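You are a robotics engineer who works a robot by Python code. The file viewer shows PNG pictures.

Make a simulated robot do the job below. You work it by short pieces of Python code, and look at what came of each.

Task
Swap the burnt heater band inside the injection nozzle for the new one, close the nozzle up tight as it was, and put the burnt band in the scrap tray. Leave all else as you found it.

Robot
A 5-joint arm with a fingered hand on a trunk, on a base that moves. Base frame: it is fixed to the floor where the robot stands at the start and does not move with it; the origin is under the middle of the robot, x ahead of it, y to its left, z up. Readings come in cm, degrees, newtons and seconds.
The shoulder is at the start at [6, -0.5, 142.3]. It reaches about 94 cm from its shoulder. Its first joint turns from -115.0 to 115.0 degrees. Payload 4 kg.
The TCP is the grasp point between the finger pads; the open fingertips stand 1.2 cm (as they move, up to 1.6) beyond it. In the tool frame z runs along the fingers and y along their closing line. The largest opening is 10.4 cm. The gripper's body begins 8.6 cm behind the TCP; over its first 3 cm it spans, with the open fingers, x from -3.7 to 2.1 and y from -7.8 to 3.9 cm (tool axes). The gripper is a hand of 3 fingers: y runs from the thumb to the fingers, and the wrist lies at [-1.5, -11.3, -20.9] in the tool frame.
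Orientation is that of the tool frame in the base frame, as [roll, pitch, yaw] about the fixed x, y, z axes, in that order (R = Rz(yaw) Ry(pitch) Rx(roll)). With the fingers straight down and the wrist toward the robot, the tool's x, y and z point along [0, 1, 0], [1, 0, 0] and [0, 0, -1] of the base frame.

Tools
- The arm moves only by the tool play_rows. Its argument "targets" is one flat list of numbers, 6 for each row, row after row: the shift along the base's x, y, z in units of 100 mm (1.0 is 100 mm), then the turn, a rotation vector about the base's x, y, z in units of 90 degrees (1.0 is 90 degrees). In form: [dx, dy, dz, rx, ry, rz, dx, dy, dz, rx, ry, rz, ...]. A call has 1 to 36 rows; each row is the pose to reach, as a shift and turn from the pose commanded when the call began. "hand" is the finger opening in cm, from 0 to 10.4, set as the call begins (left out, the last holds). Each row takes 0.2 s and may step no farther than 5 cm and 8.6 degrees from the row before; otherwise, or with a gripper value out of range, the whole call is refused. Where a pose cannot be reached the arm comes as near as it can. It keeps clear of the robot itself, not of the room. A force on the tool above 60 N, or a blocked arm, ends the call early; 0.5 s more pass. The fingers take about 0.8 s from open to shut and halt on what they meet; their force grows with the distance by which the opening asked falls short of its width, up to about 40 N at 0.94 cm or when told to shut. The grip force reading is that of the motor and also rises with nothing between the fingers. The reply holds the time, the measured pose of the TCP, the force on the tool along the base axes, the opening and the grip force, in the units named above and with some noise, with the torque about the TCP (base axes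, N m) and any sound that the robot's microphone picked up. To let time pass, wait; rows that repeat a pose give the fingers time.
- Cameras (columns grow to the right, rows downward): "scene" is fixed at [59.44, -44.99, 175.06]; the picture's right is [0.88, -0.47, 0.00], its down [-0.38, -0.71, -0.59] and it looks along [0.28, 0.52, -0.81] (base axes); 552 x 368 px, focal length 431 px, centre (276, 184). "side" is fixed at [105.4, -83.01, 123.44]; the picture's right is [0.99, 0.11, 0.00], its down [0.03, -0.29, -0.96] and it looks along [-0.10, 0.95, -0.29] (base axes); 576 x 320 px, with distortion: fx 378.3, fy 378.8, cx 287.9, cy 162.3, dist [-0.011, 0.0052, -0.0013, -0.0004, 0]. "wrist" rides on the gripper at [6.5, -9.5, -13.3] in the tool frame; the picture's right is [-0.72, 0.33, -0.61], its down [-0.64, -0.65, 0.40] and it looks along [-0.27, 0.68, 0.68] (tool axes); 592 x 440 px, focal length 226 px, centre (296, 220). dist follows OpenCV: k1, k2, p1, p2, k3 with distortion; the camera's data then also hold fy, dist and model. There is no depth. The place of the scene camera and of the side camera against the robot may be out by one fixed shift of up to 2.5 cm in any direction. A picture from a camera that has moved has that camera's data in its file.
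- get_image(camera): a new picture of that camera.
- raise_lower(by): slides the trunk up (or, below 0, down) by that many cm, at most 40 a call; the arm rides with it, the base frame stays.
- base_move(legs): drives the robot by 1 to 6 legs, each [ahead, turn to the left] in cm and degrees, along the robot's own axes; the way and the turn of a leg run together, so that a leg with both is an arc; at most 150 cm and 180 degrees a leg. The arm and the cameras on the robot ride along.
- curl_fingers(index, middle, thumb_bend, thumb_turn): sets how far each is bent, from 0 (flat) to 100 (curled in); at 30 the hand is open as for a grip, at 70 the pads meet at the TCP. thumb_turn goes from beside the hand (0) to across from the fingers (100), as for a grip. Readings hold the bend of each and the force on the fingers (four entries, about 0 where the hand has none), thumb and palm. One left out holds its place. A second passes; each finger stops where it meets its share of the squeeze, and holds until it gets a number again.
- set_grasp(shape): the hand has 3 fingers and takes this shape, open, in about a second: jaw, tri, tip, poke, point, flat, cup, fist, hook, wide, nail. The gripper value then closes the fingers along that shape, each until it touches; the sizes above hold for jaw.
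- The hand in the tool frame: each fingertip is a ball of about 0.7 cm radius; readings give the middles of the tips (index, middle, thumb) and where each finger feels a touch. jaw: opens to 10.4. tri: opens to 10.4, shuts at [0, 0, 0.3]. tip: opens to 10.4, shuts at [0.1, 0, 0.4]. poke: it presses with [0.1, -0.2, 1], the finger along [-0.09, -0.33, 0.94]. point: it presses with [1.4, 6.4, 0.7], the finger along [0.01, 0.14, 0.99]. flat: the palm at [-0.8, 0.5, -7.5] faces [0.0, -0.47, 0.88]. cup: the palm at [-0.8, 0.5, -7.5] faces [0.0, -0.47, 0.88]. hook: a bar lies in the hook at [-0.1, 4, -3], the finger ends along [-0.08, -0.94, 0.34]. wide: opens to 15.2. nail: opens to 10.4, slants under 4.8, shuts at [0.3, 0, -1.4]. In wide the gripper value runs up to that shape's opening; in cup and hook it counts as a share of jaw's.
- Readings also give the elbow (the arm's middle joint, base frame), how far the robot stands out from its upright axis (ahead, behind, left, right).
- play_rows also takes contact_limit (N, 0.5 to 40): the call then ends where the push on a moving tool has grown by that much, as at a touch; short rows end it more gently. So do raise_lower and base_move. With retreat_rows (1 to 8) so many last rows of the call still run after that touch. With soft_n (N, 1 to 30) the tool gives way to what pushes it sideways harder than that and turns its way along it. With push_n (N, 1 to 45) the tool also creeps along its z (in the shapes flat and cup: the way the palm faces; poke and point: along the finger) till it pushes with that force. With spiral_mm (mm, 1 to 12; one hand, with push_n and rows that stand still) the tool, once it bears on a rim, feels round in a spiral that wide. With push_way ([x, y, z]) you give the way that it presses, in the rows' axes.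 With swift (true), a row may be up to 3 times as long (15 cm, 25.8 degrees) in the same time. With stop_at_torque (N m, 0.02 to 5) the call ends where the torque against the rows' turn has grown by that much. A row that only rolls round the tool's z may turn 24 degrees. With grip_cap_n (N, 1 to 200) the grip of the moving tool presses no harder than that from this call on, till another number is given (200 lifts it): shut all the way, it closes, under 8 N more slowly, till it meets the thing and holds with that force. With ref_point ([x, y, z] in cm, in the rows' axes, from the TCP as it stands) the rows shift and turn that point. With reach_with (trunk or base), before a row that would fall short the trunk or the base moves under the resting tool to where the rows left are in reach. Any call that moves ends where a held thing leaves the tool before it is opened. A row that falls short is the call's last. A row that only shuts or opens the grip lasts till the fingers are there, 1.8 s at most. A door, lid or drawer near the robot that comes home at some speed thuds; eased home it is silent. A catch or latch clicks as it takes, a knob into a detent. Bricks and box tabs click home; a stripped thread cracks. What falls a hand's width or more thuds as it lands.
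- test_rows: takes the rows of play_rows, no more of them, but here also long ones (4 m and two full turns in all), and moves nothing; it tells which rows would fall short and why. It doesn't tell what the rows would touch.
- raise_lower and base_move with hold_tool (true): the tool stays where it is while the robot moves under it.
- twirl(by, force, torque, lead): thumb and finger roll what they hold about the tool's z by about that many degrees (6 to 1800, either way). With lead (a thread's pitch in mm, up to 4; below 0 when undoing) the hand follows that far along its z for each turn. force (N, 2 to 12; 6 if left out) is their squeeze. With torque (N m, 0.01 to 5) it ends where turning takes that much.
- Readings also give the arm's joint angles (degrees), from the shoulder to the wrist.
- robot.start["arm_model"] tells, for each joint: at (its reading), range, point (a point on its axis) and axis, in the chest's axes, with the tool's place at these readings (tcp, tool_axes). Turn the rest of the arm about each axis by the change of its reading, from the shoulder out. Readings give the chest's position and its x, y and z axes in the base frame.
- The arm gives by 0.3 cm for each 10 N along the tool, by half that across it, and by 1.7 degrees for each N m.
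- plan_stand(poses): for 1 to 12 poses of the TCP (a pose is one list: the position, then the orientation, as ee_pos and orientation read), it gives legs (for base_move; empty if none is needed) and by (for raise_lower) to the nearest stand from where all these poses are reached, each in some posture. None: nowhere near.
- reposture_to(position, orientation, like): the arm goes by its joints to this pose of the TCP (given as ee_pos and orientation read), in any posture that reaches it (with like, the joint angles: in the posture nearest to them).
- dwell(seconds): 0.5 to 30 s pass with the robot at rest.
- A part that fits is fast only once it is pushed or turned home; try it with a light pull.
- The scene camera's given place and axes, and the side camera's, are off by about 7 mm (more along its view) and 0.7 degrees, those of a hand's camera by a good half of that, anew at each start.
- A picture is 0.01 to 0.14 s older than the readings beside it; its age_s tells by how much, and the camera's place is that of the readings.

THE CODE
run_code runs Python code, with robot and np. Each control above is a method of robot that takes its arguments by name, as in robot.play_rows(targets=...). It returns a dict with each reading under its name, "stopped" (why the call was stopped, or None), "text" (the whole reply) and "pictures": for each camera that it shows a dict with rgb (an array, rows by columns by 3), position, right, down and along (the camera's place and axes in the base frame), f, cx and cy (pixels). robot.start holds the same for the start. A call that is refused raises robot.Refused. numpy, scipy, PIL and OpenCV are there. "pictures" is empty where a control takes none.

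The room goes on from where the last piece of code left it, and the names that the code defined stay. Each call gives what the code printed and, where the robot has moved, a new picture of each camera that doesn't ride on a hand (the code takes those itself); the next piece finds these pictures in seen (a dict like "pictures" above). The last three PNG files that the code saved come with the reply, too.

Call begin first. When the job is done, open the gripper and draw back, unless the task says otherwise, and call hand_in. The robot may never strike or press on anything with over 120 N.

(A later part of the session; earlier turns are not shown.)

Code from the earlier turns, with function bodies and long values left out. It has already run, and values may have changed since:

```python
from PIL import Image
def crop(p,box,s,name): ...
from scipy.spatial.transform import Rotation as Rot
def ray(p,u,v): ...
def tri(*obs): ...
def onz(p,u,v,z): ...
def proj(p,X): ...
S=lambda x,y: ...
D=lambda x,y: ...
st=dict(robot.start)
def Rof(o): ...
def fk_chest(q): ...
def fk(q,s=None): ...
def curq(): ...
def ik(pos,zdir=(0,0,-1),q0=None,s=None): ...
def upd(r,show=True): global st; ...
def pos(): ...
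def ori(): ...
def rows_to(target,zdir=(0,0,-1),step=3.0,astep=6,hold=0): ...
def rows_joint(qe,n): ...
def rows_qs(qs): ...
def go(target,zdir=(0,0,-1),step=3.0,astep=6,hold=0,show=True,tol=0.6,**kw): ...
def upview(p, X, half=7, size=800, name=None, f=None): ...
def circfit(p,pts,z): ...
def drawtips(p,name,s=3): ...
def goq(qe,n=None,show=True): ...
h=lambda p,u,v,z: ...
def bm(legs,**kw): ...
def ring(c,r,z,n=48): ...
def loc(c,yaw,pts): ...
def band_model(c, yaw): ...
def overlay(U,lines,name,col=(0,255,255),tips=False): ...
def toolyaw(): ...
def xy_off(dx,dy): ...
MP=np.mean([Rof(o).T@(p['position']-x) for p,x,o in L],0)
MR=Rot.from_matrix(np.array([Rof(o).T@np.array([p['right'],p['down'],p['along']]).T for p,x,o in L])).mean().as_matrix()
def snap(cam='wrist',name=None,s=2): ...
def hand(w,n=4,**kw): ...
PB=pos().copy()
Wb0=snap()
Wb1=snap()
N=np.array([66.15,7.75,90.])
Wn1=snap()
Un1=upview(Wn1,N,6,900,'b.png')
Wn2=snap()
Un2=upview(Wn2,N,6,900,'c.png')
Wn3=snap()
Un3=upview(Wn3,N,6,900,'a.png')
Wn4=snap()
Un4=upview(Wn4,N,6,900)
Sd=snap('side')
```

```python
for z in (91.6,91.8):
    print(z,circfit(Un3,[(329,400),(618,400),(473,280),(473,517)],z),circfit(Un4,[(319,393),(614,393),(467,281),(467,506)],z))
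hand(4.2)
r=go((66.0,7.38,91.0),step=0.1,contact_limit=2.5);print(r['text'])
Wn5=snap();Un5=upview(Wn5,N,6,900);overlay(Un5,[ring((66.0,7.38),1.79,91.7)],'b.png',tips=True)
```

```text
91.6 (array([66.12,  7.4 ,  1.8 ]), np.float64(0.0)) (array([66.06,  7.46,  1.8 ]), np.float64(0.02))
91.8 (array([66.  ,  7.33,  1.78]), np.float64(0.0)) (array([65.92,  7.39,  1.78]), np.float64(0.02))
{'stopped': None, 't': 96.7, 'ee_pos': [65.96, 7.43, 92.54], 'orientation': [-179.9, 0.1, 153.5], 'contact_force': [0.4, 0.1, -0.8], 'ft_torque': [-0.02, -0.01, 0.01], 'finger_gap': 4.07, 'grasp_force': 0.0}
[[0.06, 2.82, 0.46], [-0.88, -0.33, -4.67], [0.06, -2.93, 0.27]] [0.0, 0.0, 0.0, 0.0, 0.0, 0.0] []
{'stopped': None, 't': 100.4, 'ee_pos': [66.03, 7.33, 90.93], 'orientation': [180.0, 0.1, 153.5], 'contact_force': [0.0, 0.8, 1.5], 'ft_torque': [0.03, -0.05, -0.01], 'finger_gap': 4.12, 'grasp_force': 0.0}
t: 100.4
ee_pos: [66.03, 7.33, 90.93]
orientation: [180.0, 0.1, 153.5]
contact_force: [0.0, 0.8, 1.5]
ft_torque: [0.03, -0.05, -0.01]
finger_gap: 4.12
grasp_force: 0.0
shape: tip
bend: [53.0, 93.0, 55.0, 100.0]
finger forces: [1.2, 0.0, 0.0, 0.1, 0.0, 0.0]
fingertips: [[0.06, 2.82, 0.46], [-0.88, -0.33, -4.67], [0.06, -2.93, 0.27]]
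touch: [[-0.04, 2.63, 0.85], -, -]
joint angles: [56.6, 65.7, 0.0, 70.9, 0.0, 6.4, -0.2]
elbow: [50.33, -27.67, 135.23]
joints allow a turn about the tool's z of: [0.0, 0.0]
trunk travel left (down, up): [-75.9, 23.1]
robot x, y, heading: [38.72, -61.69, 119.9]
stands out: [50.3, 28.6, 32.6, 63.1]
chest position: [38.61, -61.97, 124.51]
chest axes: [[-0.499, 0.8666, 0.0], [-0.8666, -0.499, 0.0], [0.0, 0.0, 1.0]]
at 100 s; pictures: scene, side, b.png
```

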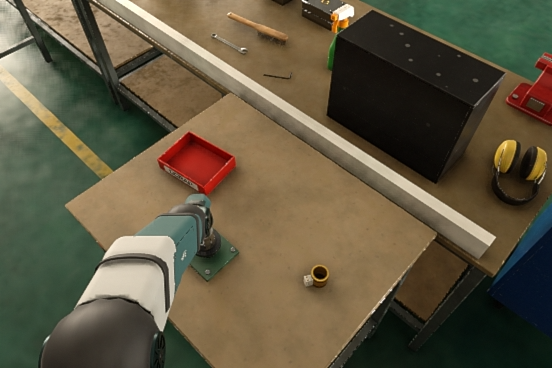

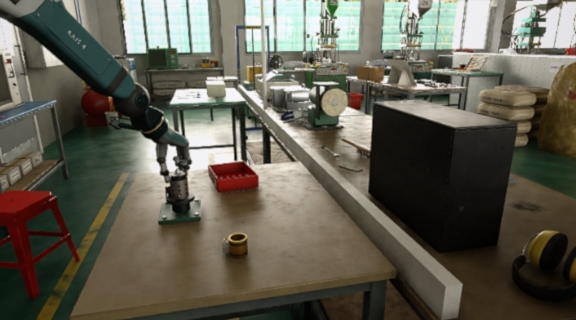

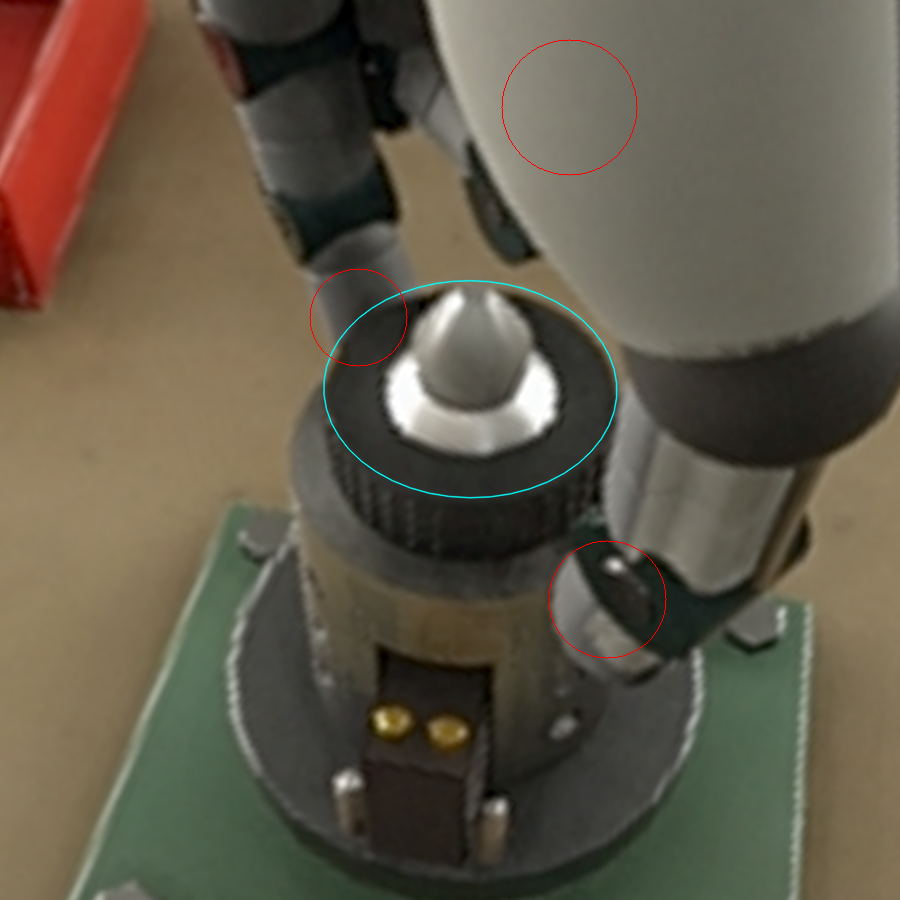

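```python
go((66.05,7.45,91.45),hold=2)
r=hand(0,n=8,grip_cap_n=4);print(st.get('mean force'),st['touch'])
Wn6=snap();Un6=upview(Wn6,N,6,900);overlay(Un6,[ring((66.0,7.38),1.79,91.7)],'b.png',tips=True)
```

```text
{'stopped': None, 't': 101.2, 'ee_pos': [66.05, 7.32, 91.45], 'orientation': [-180.0, -0.2, 152.8], 'contact_force': [-0.4, -0.1, 0.7], 'ft_torque': [-0.03, 0.0, 0.0], 'finger_gap': 3.76, 'grasp_force': 0.0}
{'stopped': None, 't': 103.6, 'ee_pos': [66.21, 7.51, 91.31], 'orientation': [-180.0, -0.2, 152.8], 'contact_force': [1.0, 2.8, -0.1], 'ft_torque': [-0.03, 0.01, 0.01], 'finger_gap': 2.98, 'grasp_force': 3.8}
[[-0.04, 2.37, 0.42], [-0.92, -0.25, -5.53], [-0.01, -2.08, 0.26]] [5.6, 0.0, 0.1, 0.1, 2.8, 0.0] ['touch: [[-0.03, 1.93, 0.32], -, [-0.01, -1.45, 0.3]]']
[1.0, 1.79, 0.05] [[-0.03, 1.93, 0.32], None, [-0.01, -1.45, 0.3]]
at 104 s; pictures: scene, side, b.png
```

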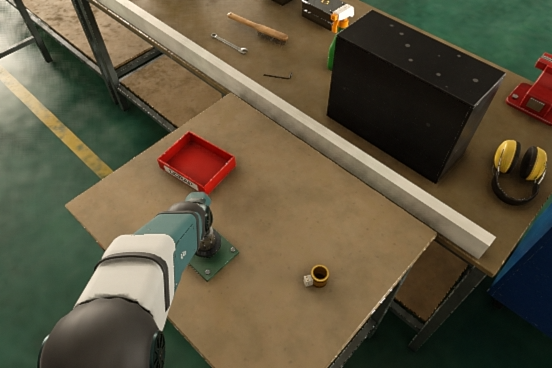

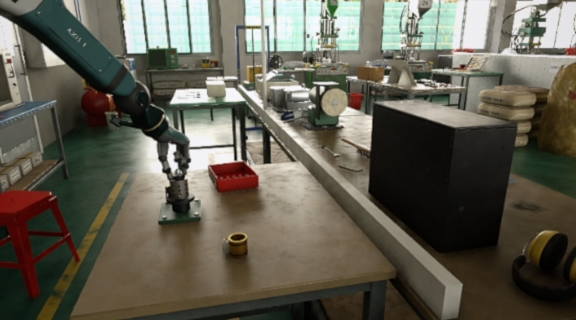

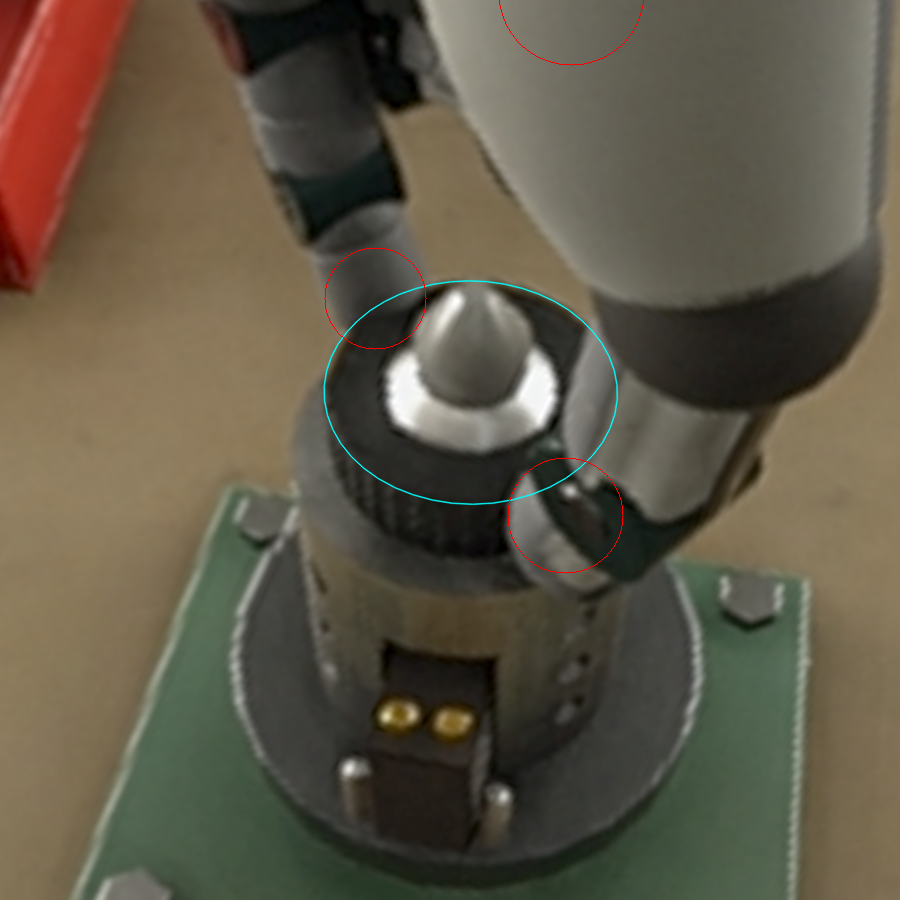

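```python
MP0=MP.copy();MPC=MP0+np.array([-0.19,0.3,0.4])
def snap(cam='wrist',name=None,s=2):
    p=dict(robot.get_image(camera=cam)['pictures'][cam])
    if cam=='wrist':
        Rc=np.array([p['right'],p['down'],p['along']]).T
        Rt=Rot.from_matrix(np.array([Rc@MR.T,ori()])).mean().as_matrix()
        pt=0.5*(p['position']-Rt@MP0+pos())
        p['tcp']=pt;p['R']=Rt;p['position']=pt+Rt@MPC
        p['right'],p['down'],p['along']=(Rt@MR).T
        p['tips']=np.array(st['fingertips'])
    if name:
        im=Image.fromarray(p['rgb']);im.resize((im.width*s,im.height*s),Image.LANCZOS).save(name)
    return p
hand(4.0)
go((66.28,7.6,91.35),hold=2)
N=np.array([66.28,7.6,89.6])
Wn7=snap();Un7=upview(Wn7,N,6,900,'a.png')
r=upd(robot.twirl(by=-20,force=10,torque=0.05));print(r['text'])
Wn8=snap();Un8=upview(Wn8,N,6,900,'b.png')
```

```text
{'stopped': None, 't': 105.2, 'ee_pos': [66.12, 7.33, 91.49], 'orientation': [-180.0, -0.2, 152.8], 'contact_force': [-0.6, 0.1, 0.4], 'ft_torque': [0.02, 0.0, 0.02], 'finger_gap': 3.94, 'grasp_force': 0.0}
[[0.03, 2.66, 0.44], [-0.88, -0.34, -4.69], [-0.03, -2.79, 0.25]] [0.0, 0.0, 0.0, 0.0, 0.0, 0.0] []
{'stopped': None, 't': 105.9, 'ee_pos': [66.16, 7.63, 91.31], 'orientation': [-180.0, 0.1, 153.5], 'contact_force': [-0.8, -0.5, 0.5], 'ft_torque': [0.02, 0.02, 0.0], 'finger_gap': 3.94, 'grasp_force': 0.0}
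{'stopped': 'the twist at the wrist rose to the torque asked for', 't': 116.8, 'ee_pos': [66.12, 7.68, 91.31], 'orientation': [-180.0, 0.1, 153.5], 'contact_force': [-0.6, 0.4, 0.1], 'ft_torque': [0.01, 0.0, 0.04], 'finger_gap': 3.77, 'grasp_force': 0.0}
t: 116.8
ee_pos: [66.12, 7.68, 91.31]
orientation: [-180.0, 0.1, 153.5]
contact_force: [-0.6, 0.4, 0.1]
mean force: [0.37, 0.55, -0.02]
ft_torque: [0.01, 0.0, 0.04]
finger_gap: 3.77
grasp_force: 0.0
shape: tip
bend: [54.0, 94.0, 54.0, 100.0]
finger forces: [0.1, 0.0, 0.0, 0.0, 0.0, 0.0]
fingertips: [[-0.12, 2.74, 0.4], [-0.8, -0.26, -4.75], [-0.03, -2.79, 0.25]]
joint angles: [56.6, 65.9, 0.0, 69.7, 0.0, 7.3, -0.1]
elbow: [50.1, -27.77, 135.3]
trunk travel left (down, up): [-75.9, 23.1]
robot x, y, heading: [38.72, -61.69, 119.9]
stands out: [50.5, 28.6, 32.6, 63.4]
chest position: [38.61, -61.97, 124.51]
chest axes: [[-0.4989, 0.8666, 0.0], [-0.8666, -0.4989, 0.0001], [0.0001, 0.0001, 1.0]]
fingers rolled: -18.0
strokes: 4
stopped: the twist at the wrist rose to the torque asked for
at 117 s; pictures: scene, side, a.png, b.png
```

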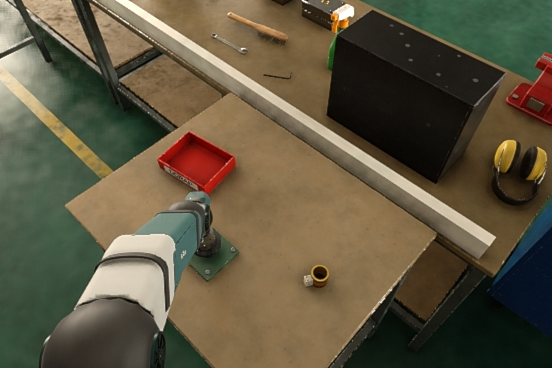

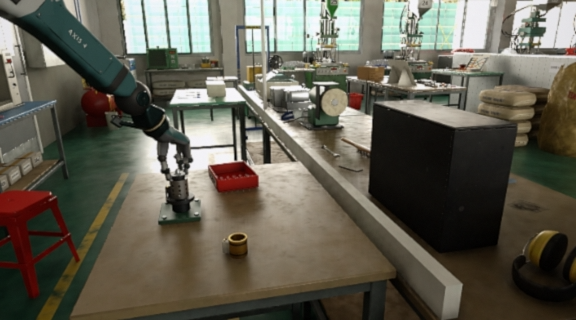

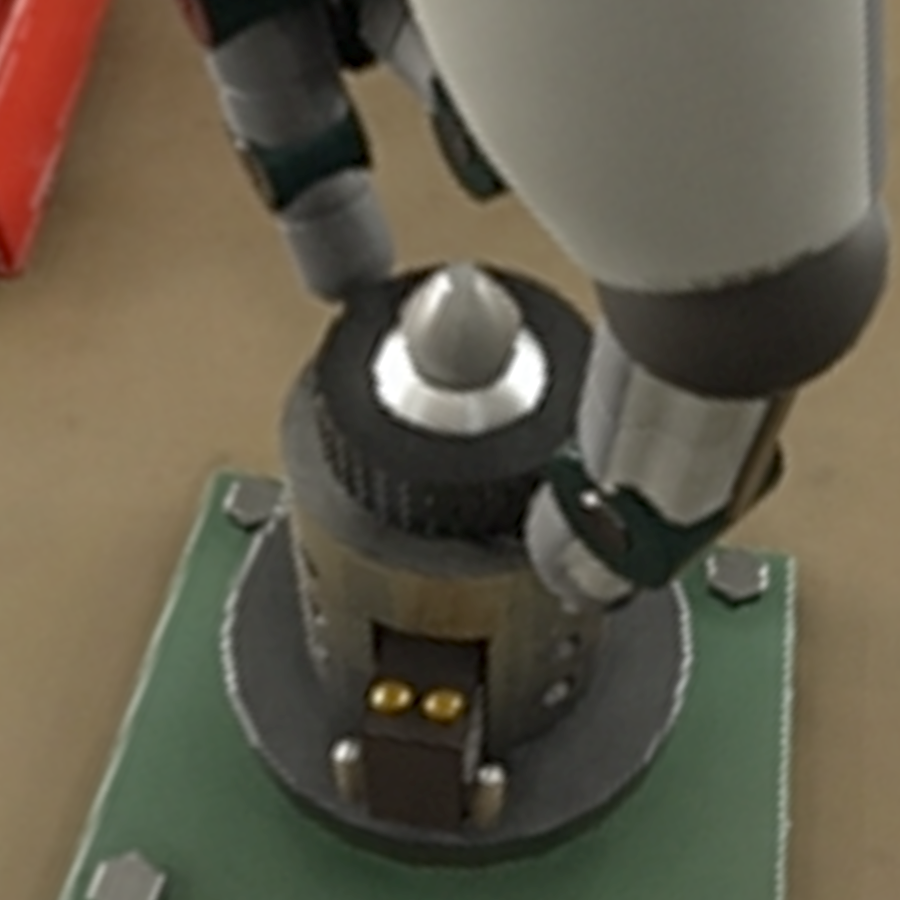

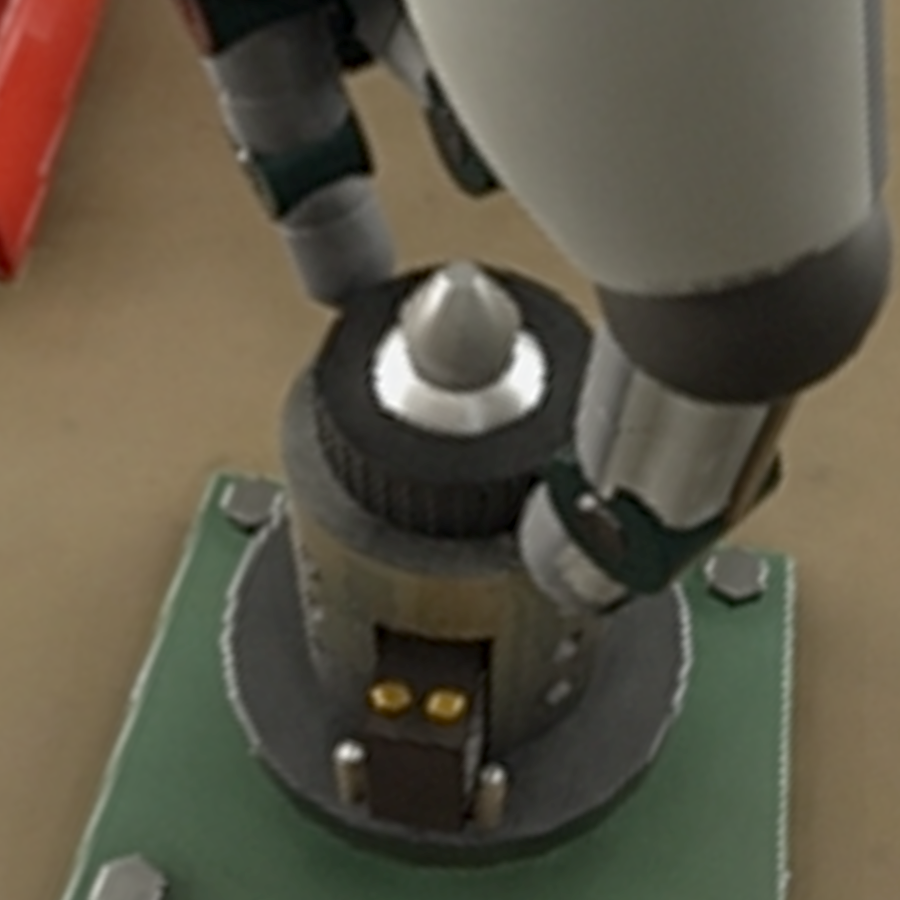

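```python
def tw(**kw):
    r=upd(robot.twirl(**kw))
    L=r['text'].split('\n');i=[k for k,l in enumerate(L) if l.startswith('chest axes')][0]
    print(L[i+1:],[l for l in L[:i] if 'sound' in l or 'hear' in l or 'touch' in l],st['fingertips'],st.get('mean force'));return r
r=tw(by=-40,force=12,torque=0.12)
Wn9=snap();Un9=upview(Wn9,N,6,900,'b.png')
```

```text
{'stopped': None, 't': 125.6, 'ee_pos': [66.12, 7.68, 91.31], 'orientation': [-180.0, 0.1, 153.5], 'contact_force': [0.0, -0.4, 0.1], 'ft_torque': [-0.01, 0.01, 0.03], 'finger_gap': 3.89, 'grasp_force': 0.0}
['fingers rolled: -37.0', 'strokes: 3'] [] [[0.02, 2.69, 0.38], [-0.77, -0.29, -4.72], [0.13, -2.81, 0.3]] [0.17, 0.21, 0.34]
at 126 s; pictures: scene, side, b.png
```

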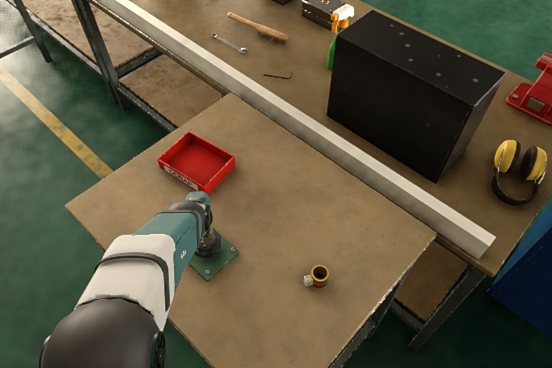

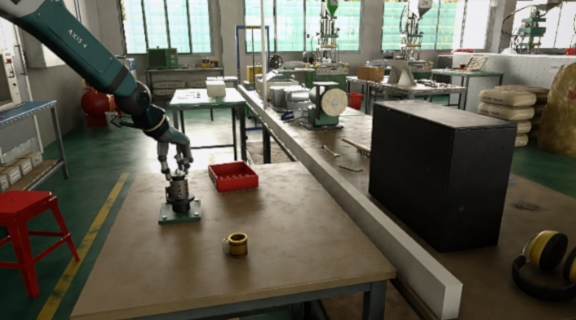

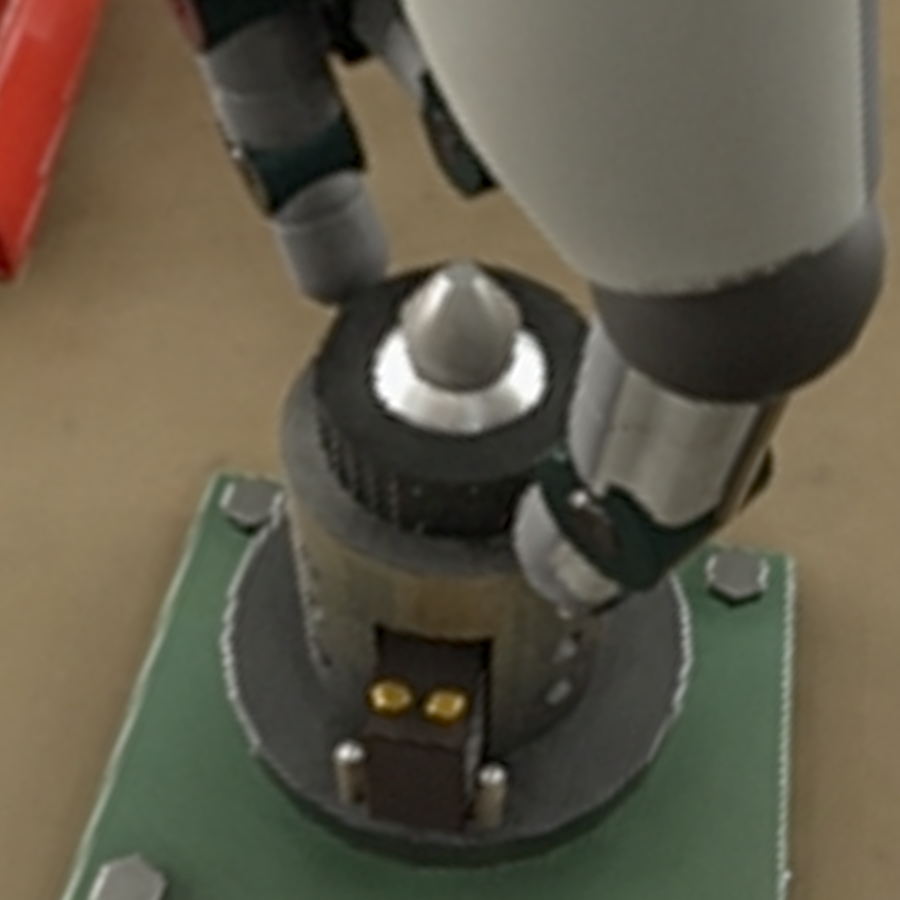

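```python
r=tw(by=-240,force=10,lead=-1.5)
Wn10=snap();Un10=upview(Wn10,N,6,900,'b.png')
```

```text
{'stopped': 'the wrist has no room to roll', 't': 128.5, 'ee_pos': [66.24, 7.82, 91.36], 'orientation': [-180.0, 0.1, 153.5], 'contact_force': [0.2, 0.7, 0.1], 'ft_torque': [-0.01, 0.0, -0.02], 'finger_gap': 3.23, 'grasp_force': 9.8}
['fingers rolled: 0.0', 'strokes: 0', 'stopped: the wrist has no room to roll'] ['touch: [[-0.05, 1.68, 0.37], -, [-0.03, -1.76, 0.2]]'] [[0.03, 2.12, 0.43], [-0.88, -0.2, -5.81], [0.01, -2.27, 0.18]] [0.27, 0.63, -0.06]
at 129 s; pictures: scene, side, b.png
```

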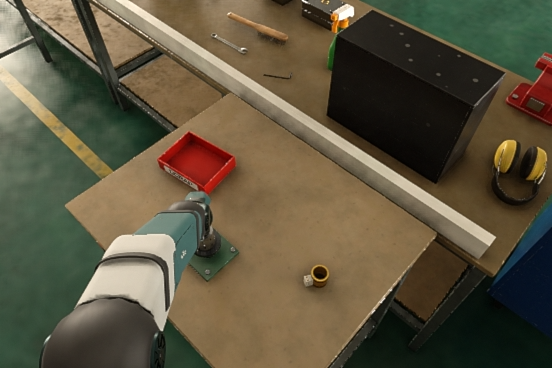

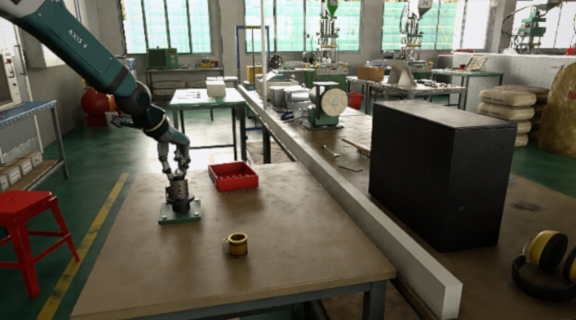

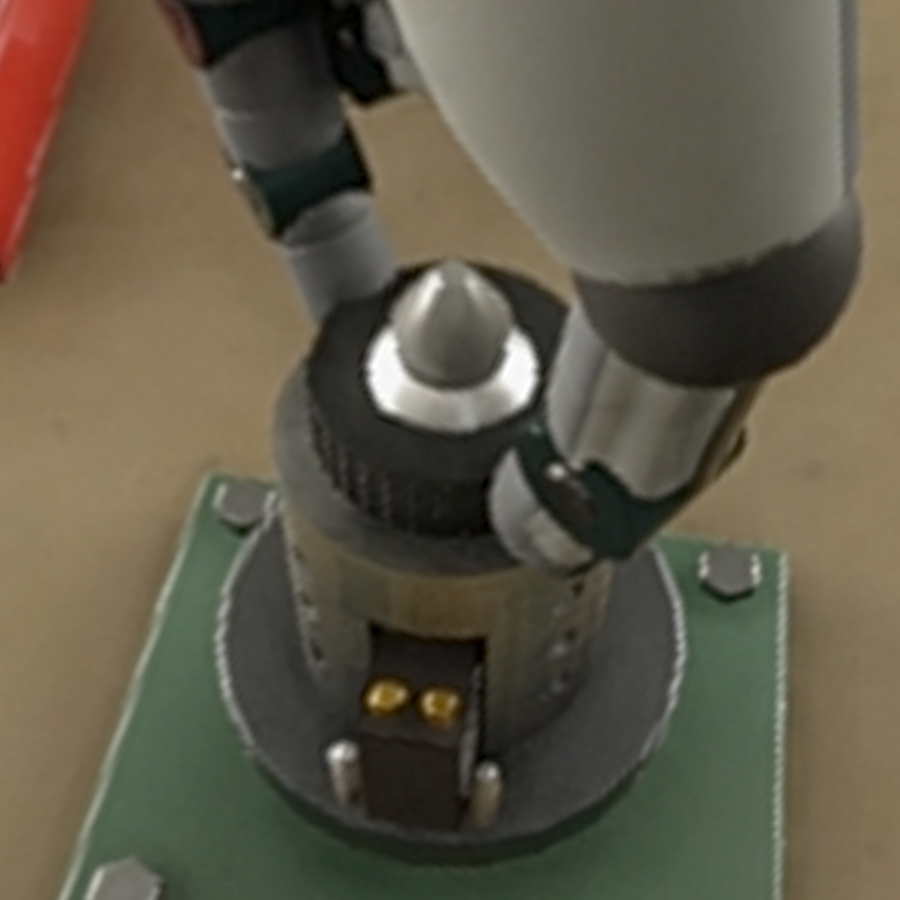

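```python
tot=-55
for i in range(2):
    r=tw(by=-150,force=10)
    tot+=r.get('fingers rolled',0)
print(tot,r.keys())
Wn11=snap();Un11=upview(Wn11,N,6,900,'b.png')
```

```text
{'stopped': None, 't': 141.3, 'ee_pos': [66.23, 7.8, 91.4], 'orientation': [-180.0, 0.1, 153.5], 'contact_force': [0.1, -0.8, 0.3], 'ft_torque': [0.03, -0.01, -0.02], 'finger_gap': 3.9, 'grasp_force': 0.0}
['fingers rolled: -148.0', 'strokes: 6'] [] [[0.11, 2.62, 0.37], [-0.85, -0.31, -5.11], [-0.13, -2.77, 0.34]] [0.27, 0.63, -0.06]
{'stopped': 'it turns too hard, or the strokes slip, at about 0.03 N m', 't': 157.9, 'ee_pos': [66.24, 7.8, 91.4], 'orientation': [-180.0, 0.1, 153.5], 'contact_force': [-0.1, 0.5, 0.4], 'ft_torque': [-0.02, -0.01, -0.03], 'finger_gap': 3.7, 'grasp_force': 0.0}
['fingers rolled: -147.0', 'strokes: 7', 'stopped: it turns too hard, or the strokes slip, at about 0.03 N m'] [] [[-0.01, 2.67, 0.48], [-0.93, -0.27, -4.69], [-0.04, -2.83, 0.31]] [0.22, 0.21, 0.13]
-350.0 dict_keys(['stopped', 'text', 't', 'ee_pos', 'orientation', 'contact_force', 'mean force', 'ft_torque', 'finger_gap', 'grasp_force', 'shape', 'bend', 'finger forces', 'fingertips', 'joint angles', 'elbow', 'trunk travel left (down, up)', 'robot x, y, heading', 'stands out', 'chest position', 'chest axes', 'fingers rolled', 'strokes', 'pictures'])
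at 158 s; pictures: scene, side, b.png
```

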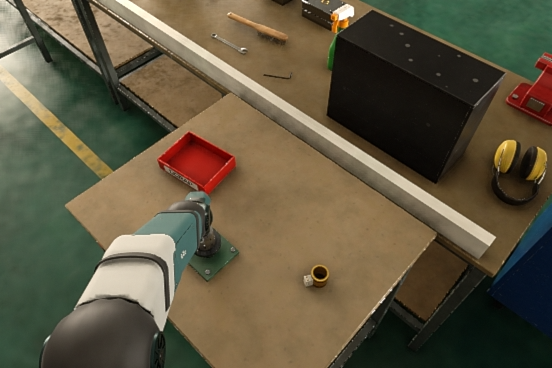

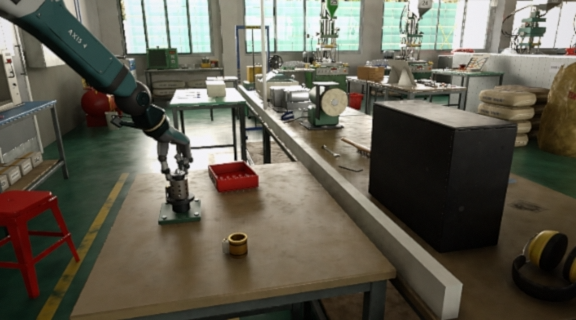

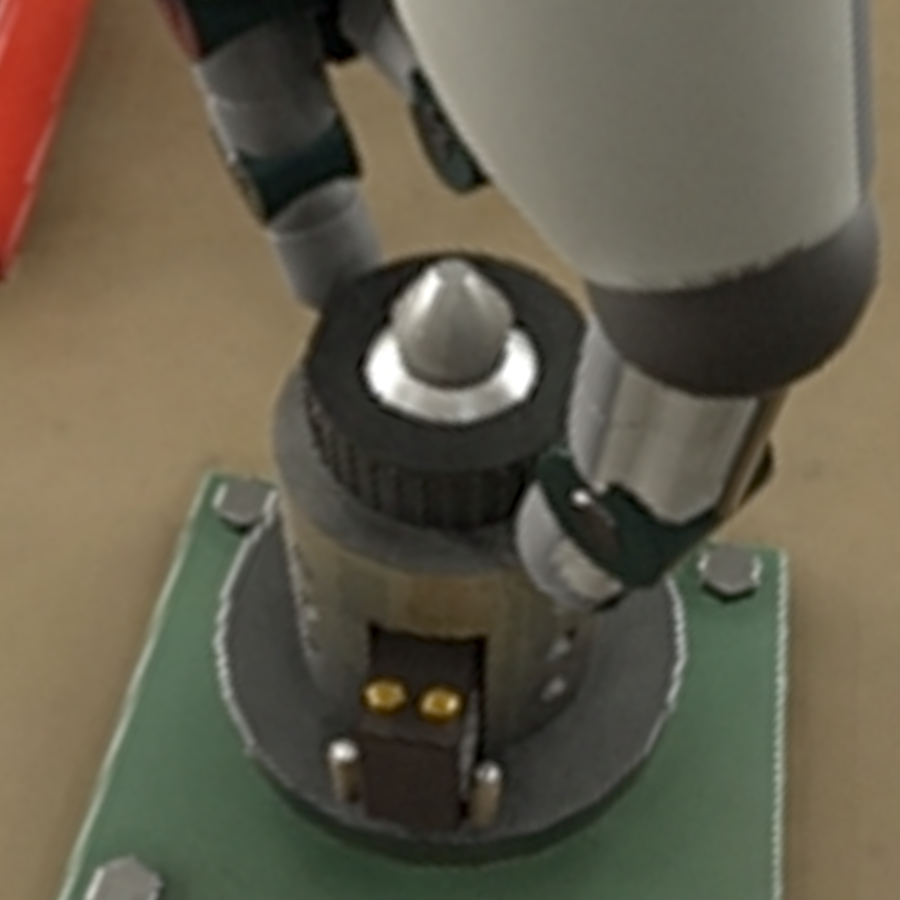

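```python
def shift(d,n=1,hold=1,**kw):
    d=np.array(d,float)/10;rows=[]
    for i in range(1,n+1): rows+=list(d*i/n)+[0,0,0]
    rows+=(list(d)+[0,0,0])*hold
    r=upd(robot.play_rows(targets=[float(x) for x in rows],**kw))
    for l in r['text'].split('\n'):
        if 'reach' in l or 'sound' in l or 'hear' in l: print(l)
    return r
shift([0,0,0.25])
r=tw(by=-200,force=8);tot+=r['fingers rolled']
Wn12=snap();Un12=upview(Wn12,N,6,900,'a.png')
shift([0,0,0.12])
r=tw(by=-160,force=8);tot+=r['fingers rolled'];print(tot)
Wn13=snap();Un13=upview(Wn13,N,6,900,'b.png')
```

```text
{'stopped': None, 't': 158.5, 'ee_pos': [66.28, 7.82, 91.59], 'orientation': [-180.0, 0.1, 153.5], 'contact_force': [-0.3, 0.1, 0.5], 'ft_torque': [0.01, -0.04, -0.03], 'finger_gap': 4.14, 'grasp_force': 0.0}
{'stopped': None, 't': 177.1, 'ee_pos': [66.27, 7.82, 91.59], 'orientation': [-180.0, 0.1, 153.5], 'contact_force': [1.1, 0.2, 0.3], 'ft_torque': [0.02, 0.0, 0.03], 'finger_gap': 4.14, 'grasp_force': 0.0}
['fingers rolled: -198.0', 'strokes: 8'] [] [[-0.05, 2.84, 0.34], [-0.77, -0.3, -4.72], [0.07, -2.8, 0.23]] [0.09, 0.19, 0.09]
{'stopped': None, 't': 177.7, 'ee_pos': [66.27, 7.8, 91.64], 'orientation': [-180.0, 0.1, 153.5], 'contact_force': [-0.3, 0.2, 0.9], 'ft_torque': [0.0, 0.0, -0.01], 'finger_gap': 4.21, 'grasp_force': 0.0}
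{'stopped': None, 't': 194.7, 'ee_pos': [66.29, 7.8, 91.66], 'orientation': [-180.0, 0.1, 153.5], 'contact_force': [0.6, -1.0, 0.7], 'ft_torque': [0.03, -0.03, 0.03], 'finger_gap': 3.86, 'grasp_force': 0.1}
['fingers rolled: -159.0', 'strokes: 7'] [] [[0.05, 2.71, 0.48], [-0.88, -0.4, -4.74], [0.18, -2.8, 0.29]] [0.49, 0.41, 0.1]
-707.0
at 195 s; pictures: scene, side, a.png, b.png
```

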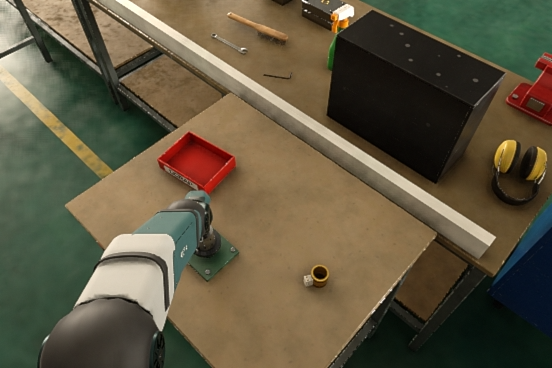

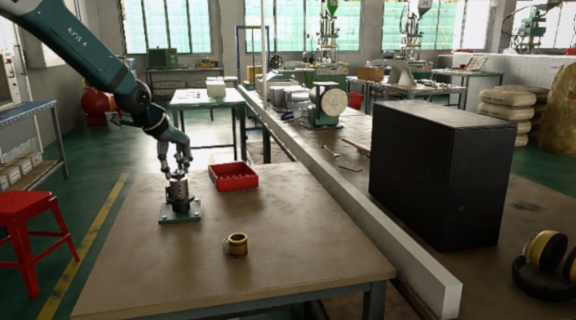

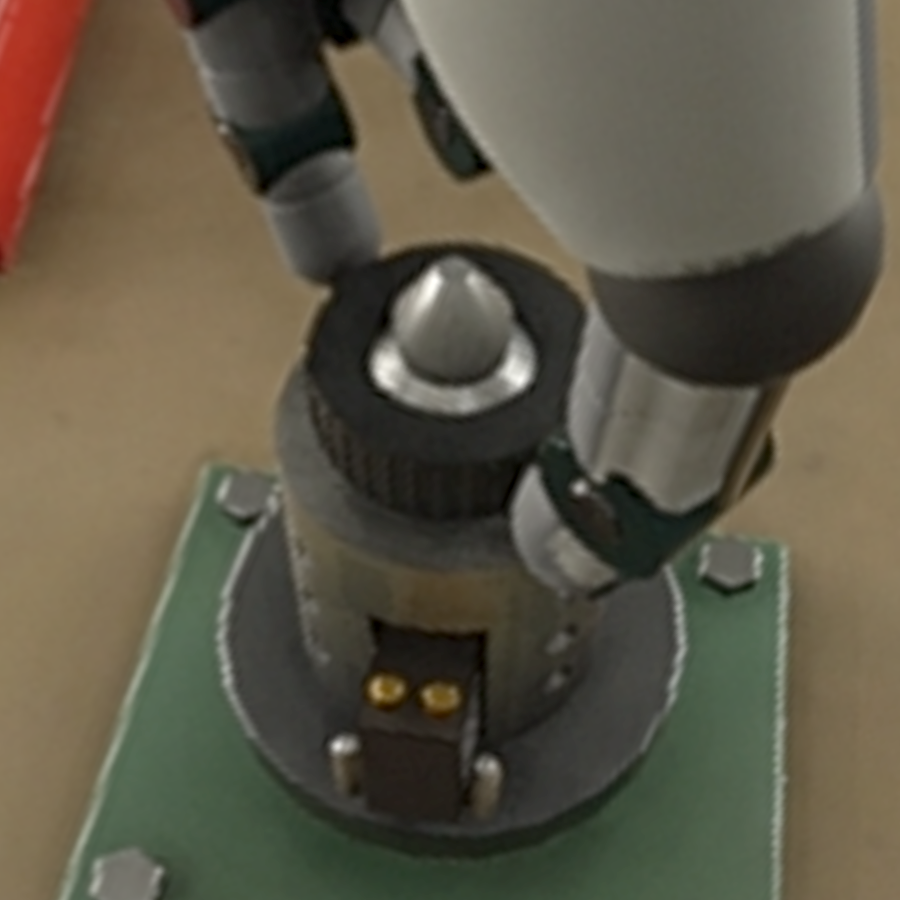

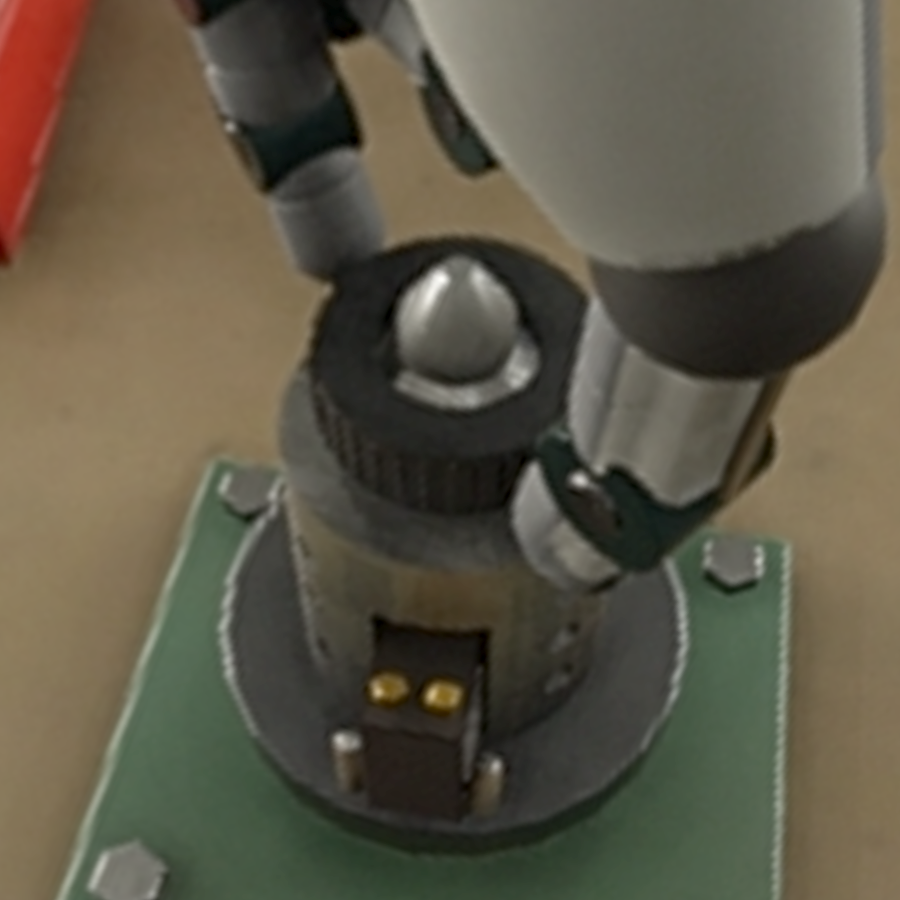

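```python
def pulltest():
    hand(0,n=6,grip_cap_n=8);z0=pos()[2]
    r=shift([0,0,0.5],n=5,hold=2,contact_limit=2.5)
    print('pull',z0,pos()[2],st.get('mean force'),r['stopped'])
    return r['stopped'] is None,z0
free,z0=pulltest()
Wn14=snap();Un14=upview(Wn14,N,6,900,'a.png')
```

```text
{'stopped': None, 't': 196.5, 'ee_pos': [66.29, 7.82, 91.64], 'orientation': [-180.0, 0.1, 153.5], 'contact_force': [0.0, -0.6, -0.3], 'ft_torque': [-0.02, -0.01, 0.03], 'finger_gap': 3.22, 'grasp_force': 7.8}
[[-0.03, 2.22, 0.43], [-0.9, -0.29, -5.6], [-0.01, -2.29, 0.32]] [6.8, 0.0, 0.1, 0.1, 6.4, 0.0] ['touch: [[0.09, 1.7, 0.45], -, [0.0, -1.8, 0.34]]']
{'stopped': "stopped in row 4: the force on the tool changed by as much as was asked; the commanded pose now lies on the row's line, as far along as the tool got", 't': 197.7, 'ee_pos': [66.31, 7.83, 91.68], 'orientation': [-180.0, 0.1, 153.5], 'contact_force': [0.3, 0.7, 0.6], 'ft_torque': [-0.02, 0.02, -0.04], 'finger_gap': 3.18, 'grasp_force': 8.0}
pull 91.64 91.68 [0.39, 0.31, -0.01] stopped in row 4: the force on the tool changed by as much as was asked; the commanded pose now lies on the row's line, as far along as the tool got
at 198 s; pictures: scene, side, a.png
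```

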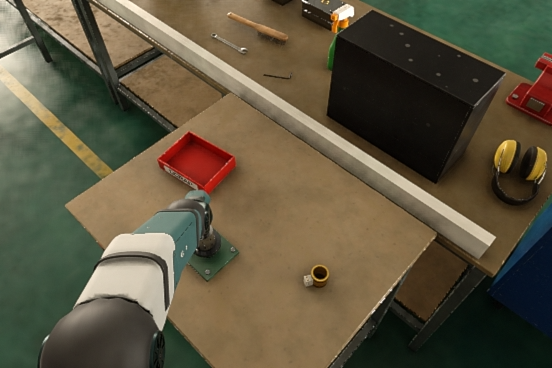

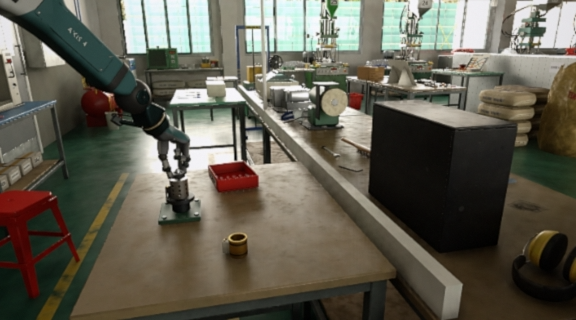

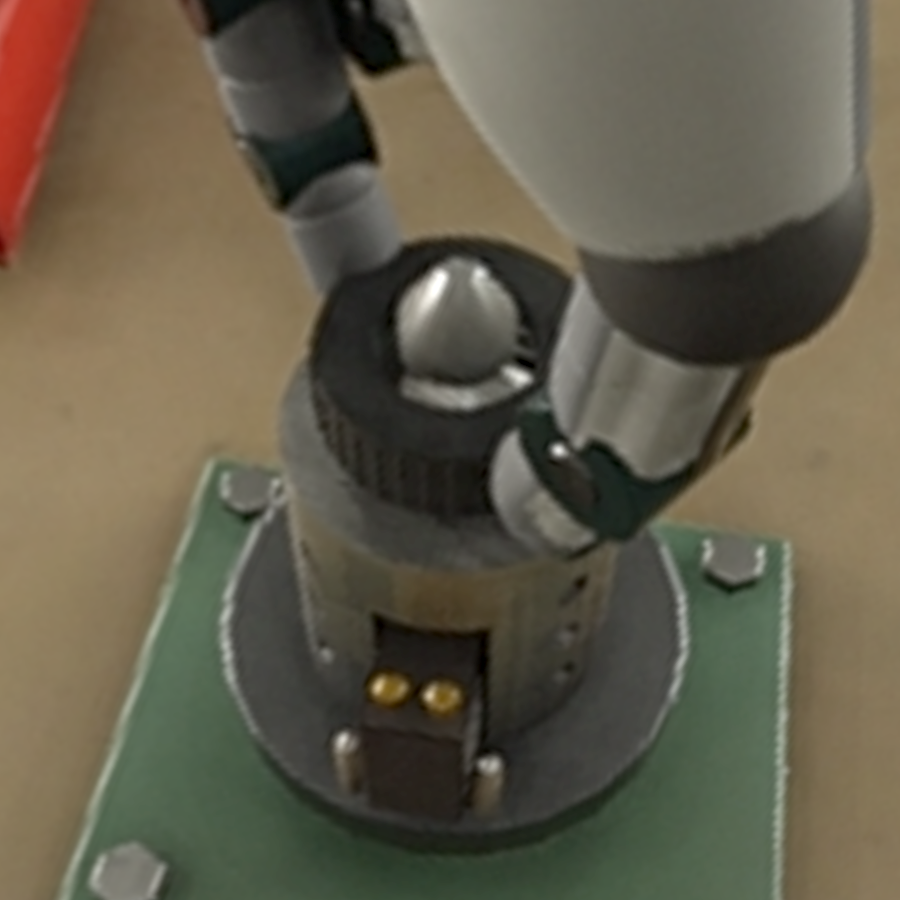

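```python
for i in range(4):
    r=tw(by=-100,force=8);tot+=r['fingers rolled']
    shift([0,0,0.06])
    free,z0=pulltest();print('TOTAL',tot,free)
    if free:break
Wn15=snap();Un15=upview(Wn15,N,6,900,'a.png')
```

```text
{'stopped': None, 't': 206.6, 'ee_pos': [66.32, 7.76, 91.74], 'orientation': [-180.0, 0.1, 153.5], 'contact_force': [-0.3, 0.0, 0.1], 'ft_torque': [-0.01, -0.02, 0.01], 'finger_gap': 4.01, 'grasp_force': 0.1}
['fingers rolled: -97.0', 'strokes: 4'] [] [[-0.04, 2.54, 0.37], [-0.91, -0.36, -5.11], [0.03, -2.79, 0.25]] [0.39, 0.31, -0.01]
{'stopped': None, 't': 207.1, 'ee_pos': [66.3, 7.77, 91.74], 'orientation': [-180.0, 0.1, 153.6], 'contact_force': [0.1, -0.3, 0.0], 'ft_torque': [-0.04, 0.02, 0.03], 'finger_gap': 4.04, 'grasp_force': 0.1}
{'stopped': None, 't': 208.9, 'ee_pos': [66.28, 7.79, 91.72], 'orientation': [-180.0, 0.1, 153.6], 'contact_force': [-0.9, 0.6, -0.5], 'ft_torque': [0.05, 0.01, 0.01], 'finger_gap': 3.33, 'grasp_force': 7.5}
[[0.0, 2.25, 0.32], [-0.9, -0.32, -5.78], [-0.04, -2.42, 0.33]] [6.9, 0.0, 0.0, 0.0, 6.6, 0.1] ['touch: [[-0.1, 1.82, 0.34], -, [-0.1, -1.8, 0.38]]']
{'stopped': "stopped in row 3: the force on the tool changed by as much as was asked; the commanded pose now lies on the row's line, as far along as the tool got", 't': 210.0, 'ee_pos': [66.21, 7.81, 91.69], 'orientation': [-180.0, 0.1, 153.6], 'contact_force': [0.3, 0.2, -0.6], 'ft_torque': [0.04, 0.02, 0.0], 'finger_gap': 3.24, 'grasp_force': 7.8}
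pull 91.72 91.69 [-0.68, 0.16, 0.15] stopped in row 3: the force on the tool changed by as much as was asked; the commanded pose now lies on the row's line, as far along as the tool got
TOTAL -804.0 False
{'stopped': None, 't': 218.9, 'ee_pos': [66.24, 7.66, 91.83], 'orientation': [-180.0, 0.1, 153.6], 'contact_force': [-0.2, -0.5, -0.4], 'ft_torque': [-0.02, 0.02, 0.01], 'finger_gap': 4.04, 'grasp_force': 0.0}
['fingers rolled: -98.0', 'strokes: 4'] [] [[0.12, 2.68, 0.49], [-0.9, -0.28, -5.15], [0.04, -2.74, 0.33]] [-0.68, 0.16, 0.15]
{'stopped': None, 't': 219.4, 'ee_pos': [66.21, 7.63, 91.77], 'orientation': [-180.0, 0.1, 153.6], 'contact_force': [-0.2, 0.2, -0.4], 'ft_torque': [-0.04, 0.01, 0.05], 'finger_gap': 3.82, 'grasp_force': 0.0}
{'stopped': None, 't': 221.4, 'ee_pos': [66.21, 7.63, 91.75], 'orientation': [-180.0, 0.1, 153.6], 'contact_force': [-1.2, -0.8, 0.1], 'ft_torque': [0.01, -0.05, 0.02], 'finger_gap': 2.84, 'grasp_force': 8.5}
[[-0.05, 2.11, 0.35], [-0.8, -0.27, -5.84], [0.03, -2.34, 0.29]] [7.3, 0.0, 0.0, 0.0, 7.5, 0.0] ['touch: [[0.06, 1.88, 0.4], -, [-0.01, -1.66, 0.27]]']
{'stopped': "stopped in row 4: the force on the tool changed by as much as was asked; the commanded pose now lies on the row's line, as far along as the tool got", 't': 222.8, 'ee_pos': [66.21, 7.64, 91.79], 'orientation': [-180.0, 0.1, 153.6], 'contact_force': [0.0, -0.1, 0.6], 'ft_torque': [0.01, -0.01, 0.0], 'finger_gap': 2.79, 'grasp_force': 7.8}
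pull 91.75 91.79 [0.04, -0.1, 0.15] stopped in row 4: the force on the tool changed by as much as was asked; the commanded pose now lies on the row's line, as far along as the tool got
TOTAL -902.0 False
{'stopped': None, 't': 233.6, 'ee_pos': [66.23, 7.63, 91.82], 'orientation': [-180.0, 0.1, 153.6], 'contact_force': [0.4, 0.0, 0.5], 'ft_torque': [-0.02, -0.02, 0.03], 'finger_gap': 3.51, 'grasp_force': 0.1}
['fingers rolled: -100.0', 'strokes: 5'] [] [[-0.04, 2.71, 0.41], [-0.8, -0.28, -5.19], [0.04, -2.78, 0.38]] [0.04, -0.1, 0.15]
{'stopped': None, 't': 234.1, 'ee_pos': [66.2, 7.74, 92.0], 'orientation': [-180.0, 0.1, 153.6], 'contact_force': [0.5, 0.8, 0.6], 'ft_torque': [-0.06, 0.01, -0.02], 'finger_gap': 3.7, 'grasp_force': 0.1}
{'stopped': None, 't': 235.9, 'ee_pos': [66.2, 7.74, 91.95], 'orientation': [-179.9, 0.1, 153.4], 'contact_force': [-0.6, 0.5, -0.8], 'ft_torque': [0.03, -0.03, 0.04], 'finger_gap': 2.98, 'grasp_force': 8.1}
[[0.0, 2.12, 0.42], [-0.91, -0.4, -5.75], [0.06, -2.35, 0.35]] [7.8, 0.0, 0.0, 0.0, 8.2, 0.0] ['touch: [[0.1, 1.75, 0.37], -, [-0.12, -1.84, 0.26]]']
{'stopped': "stopped in row 4: the force on the tool changed by as much as was asked; the commanded pose now lies on the row's line, as far along as the tool got", 't': 237.3, 'ee_pos': [66.22, 7.74, 91.97], 'orientation': [-179.9, 0.1, 153.4], 'contact_force': [-1.2, 1.4, 0.1], 'ft_torque': [0.0, -0.02, -0.03], 'finger_gap': 3.04, 'grasp_force': 7.0}
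pull 91.95 91.97 [-0.24, 0.21, 0.03] stopped in row 4: the force on the tool changed by as much as was asked; the commanded pose now lies on the row's line, as far along as the tool got
TOTAL -1002.0 False
{'stopped': None, 't': 246.1, 'ee_pos': [66.22, 7.73, 92.01], 'orientation': [180.0, 0.2, 153.5], 'contact_force': [0.7, 0.2, 0.2], 'ft_torque': [-0.03, 0.0, 0.02], 'finger_gap': 3.96, 'grasp_force': 0.0}
['fingers rolled: -101.0', 'strokes: 4'] [] [[-0.01, 2.72, 0.43], [-0.91, -0.33, -5.23], [0.05, -2.72, 0.33]] [-0.24, 0.21, 0.03]
{'stopped': None, 't': 246.7, 'ee_pos': [66.27, 7.71, 92.04], 'orientation': [180.0, 0.2, 153.5], 'contact_force': [0.3, 0.1, 0.4], 'ft_torque': [0.02, 0.0, -0.01], 'finger_gap': 4.04, 'grasp_force': 0.0}
{'stopped': None, 't': 248.8, 'ee_pos': [66.26, 7.68, 92.03], 'orientation': [180.0, 0.2, 153.5], 'contact_force': [0.0, -1.2, -0.4], 'ft_torque': [0.02, 0.01, 0.0], 'finger_gap': 3.17, 'grasp_force': 8.2}
[[0.02, 2.29, 0.38], [-0.89, -0.42, -5.8], [0.01, -2.34, 0.36]] [6.4, 0.0, 0.1, 0.0, 7.7, 0.0] ['touch: [[0.0, 1.82, 0.37], -, [0.1, -1.68, 0.3]]']
{'stopped': None, 't': 250.4, 'ee_pos': [66.21, 7.73, 92.4], 'orientation': [180.0, 0.2, 153.5], 'contact_force': [0.5, -0.2, -1.2], 'ft_torque': [0.03, -0.01, -0.01], 'finger_gap': 3.12, 'grasp_force': 8.1}
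pull 92.03 92.4 [0.45, -0.82, -0.74] None
TOTAL -1103.0 True
at 250 s; pictures: scene, side, a.png
```

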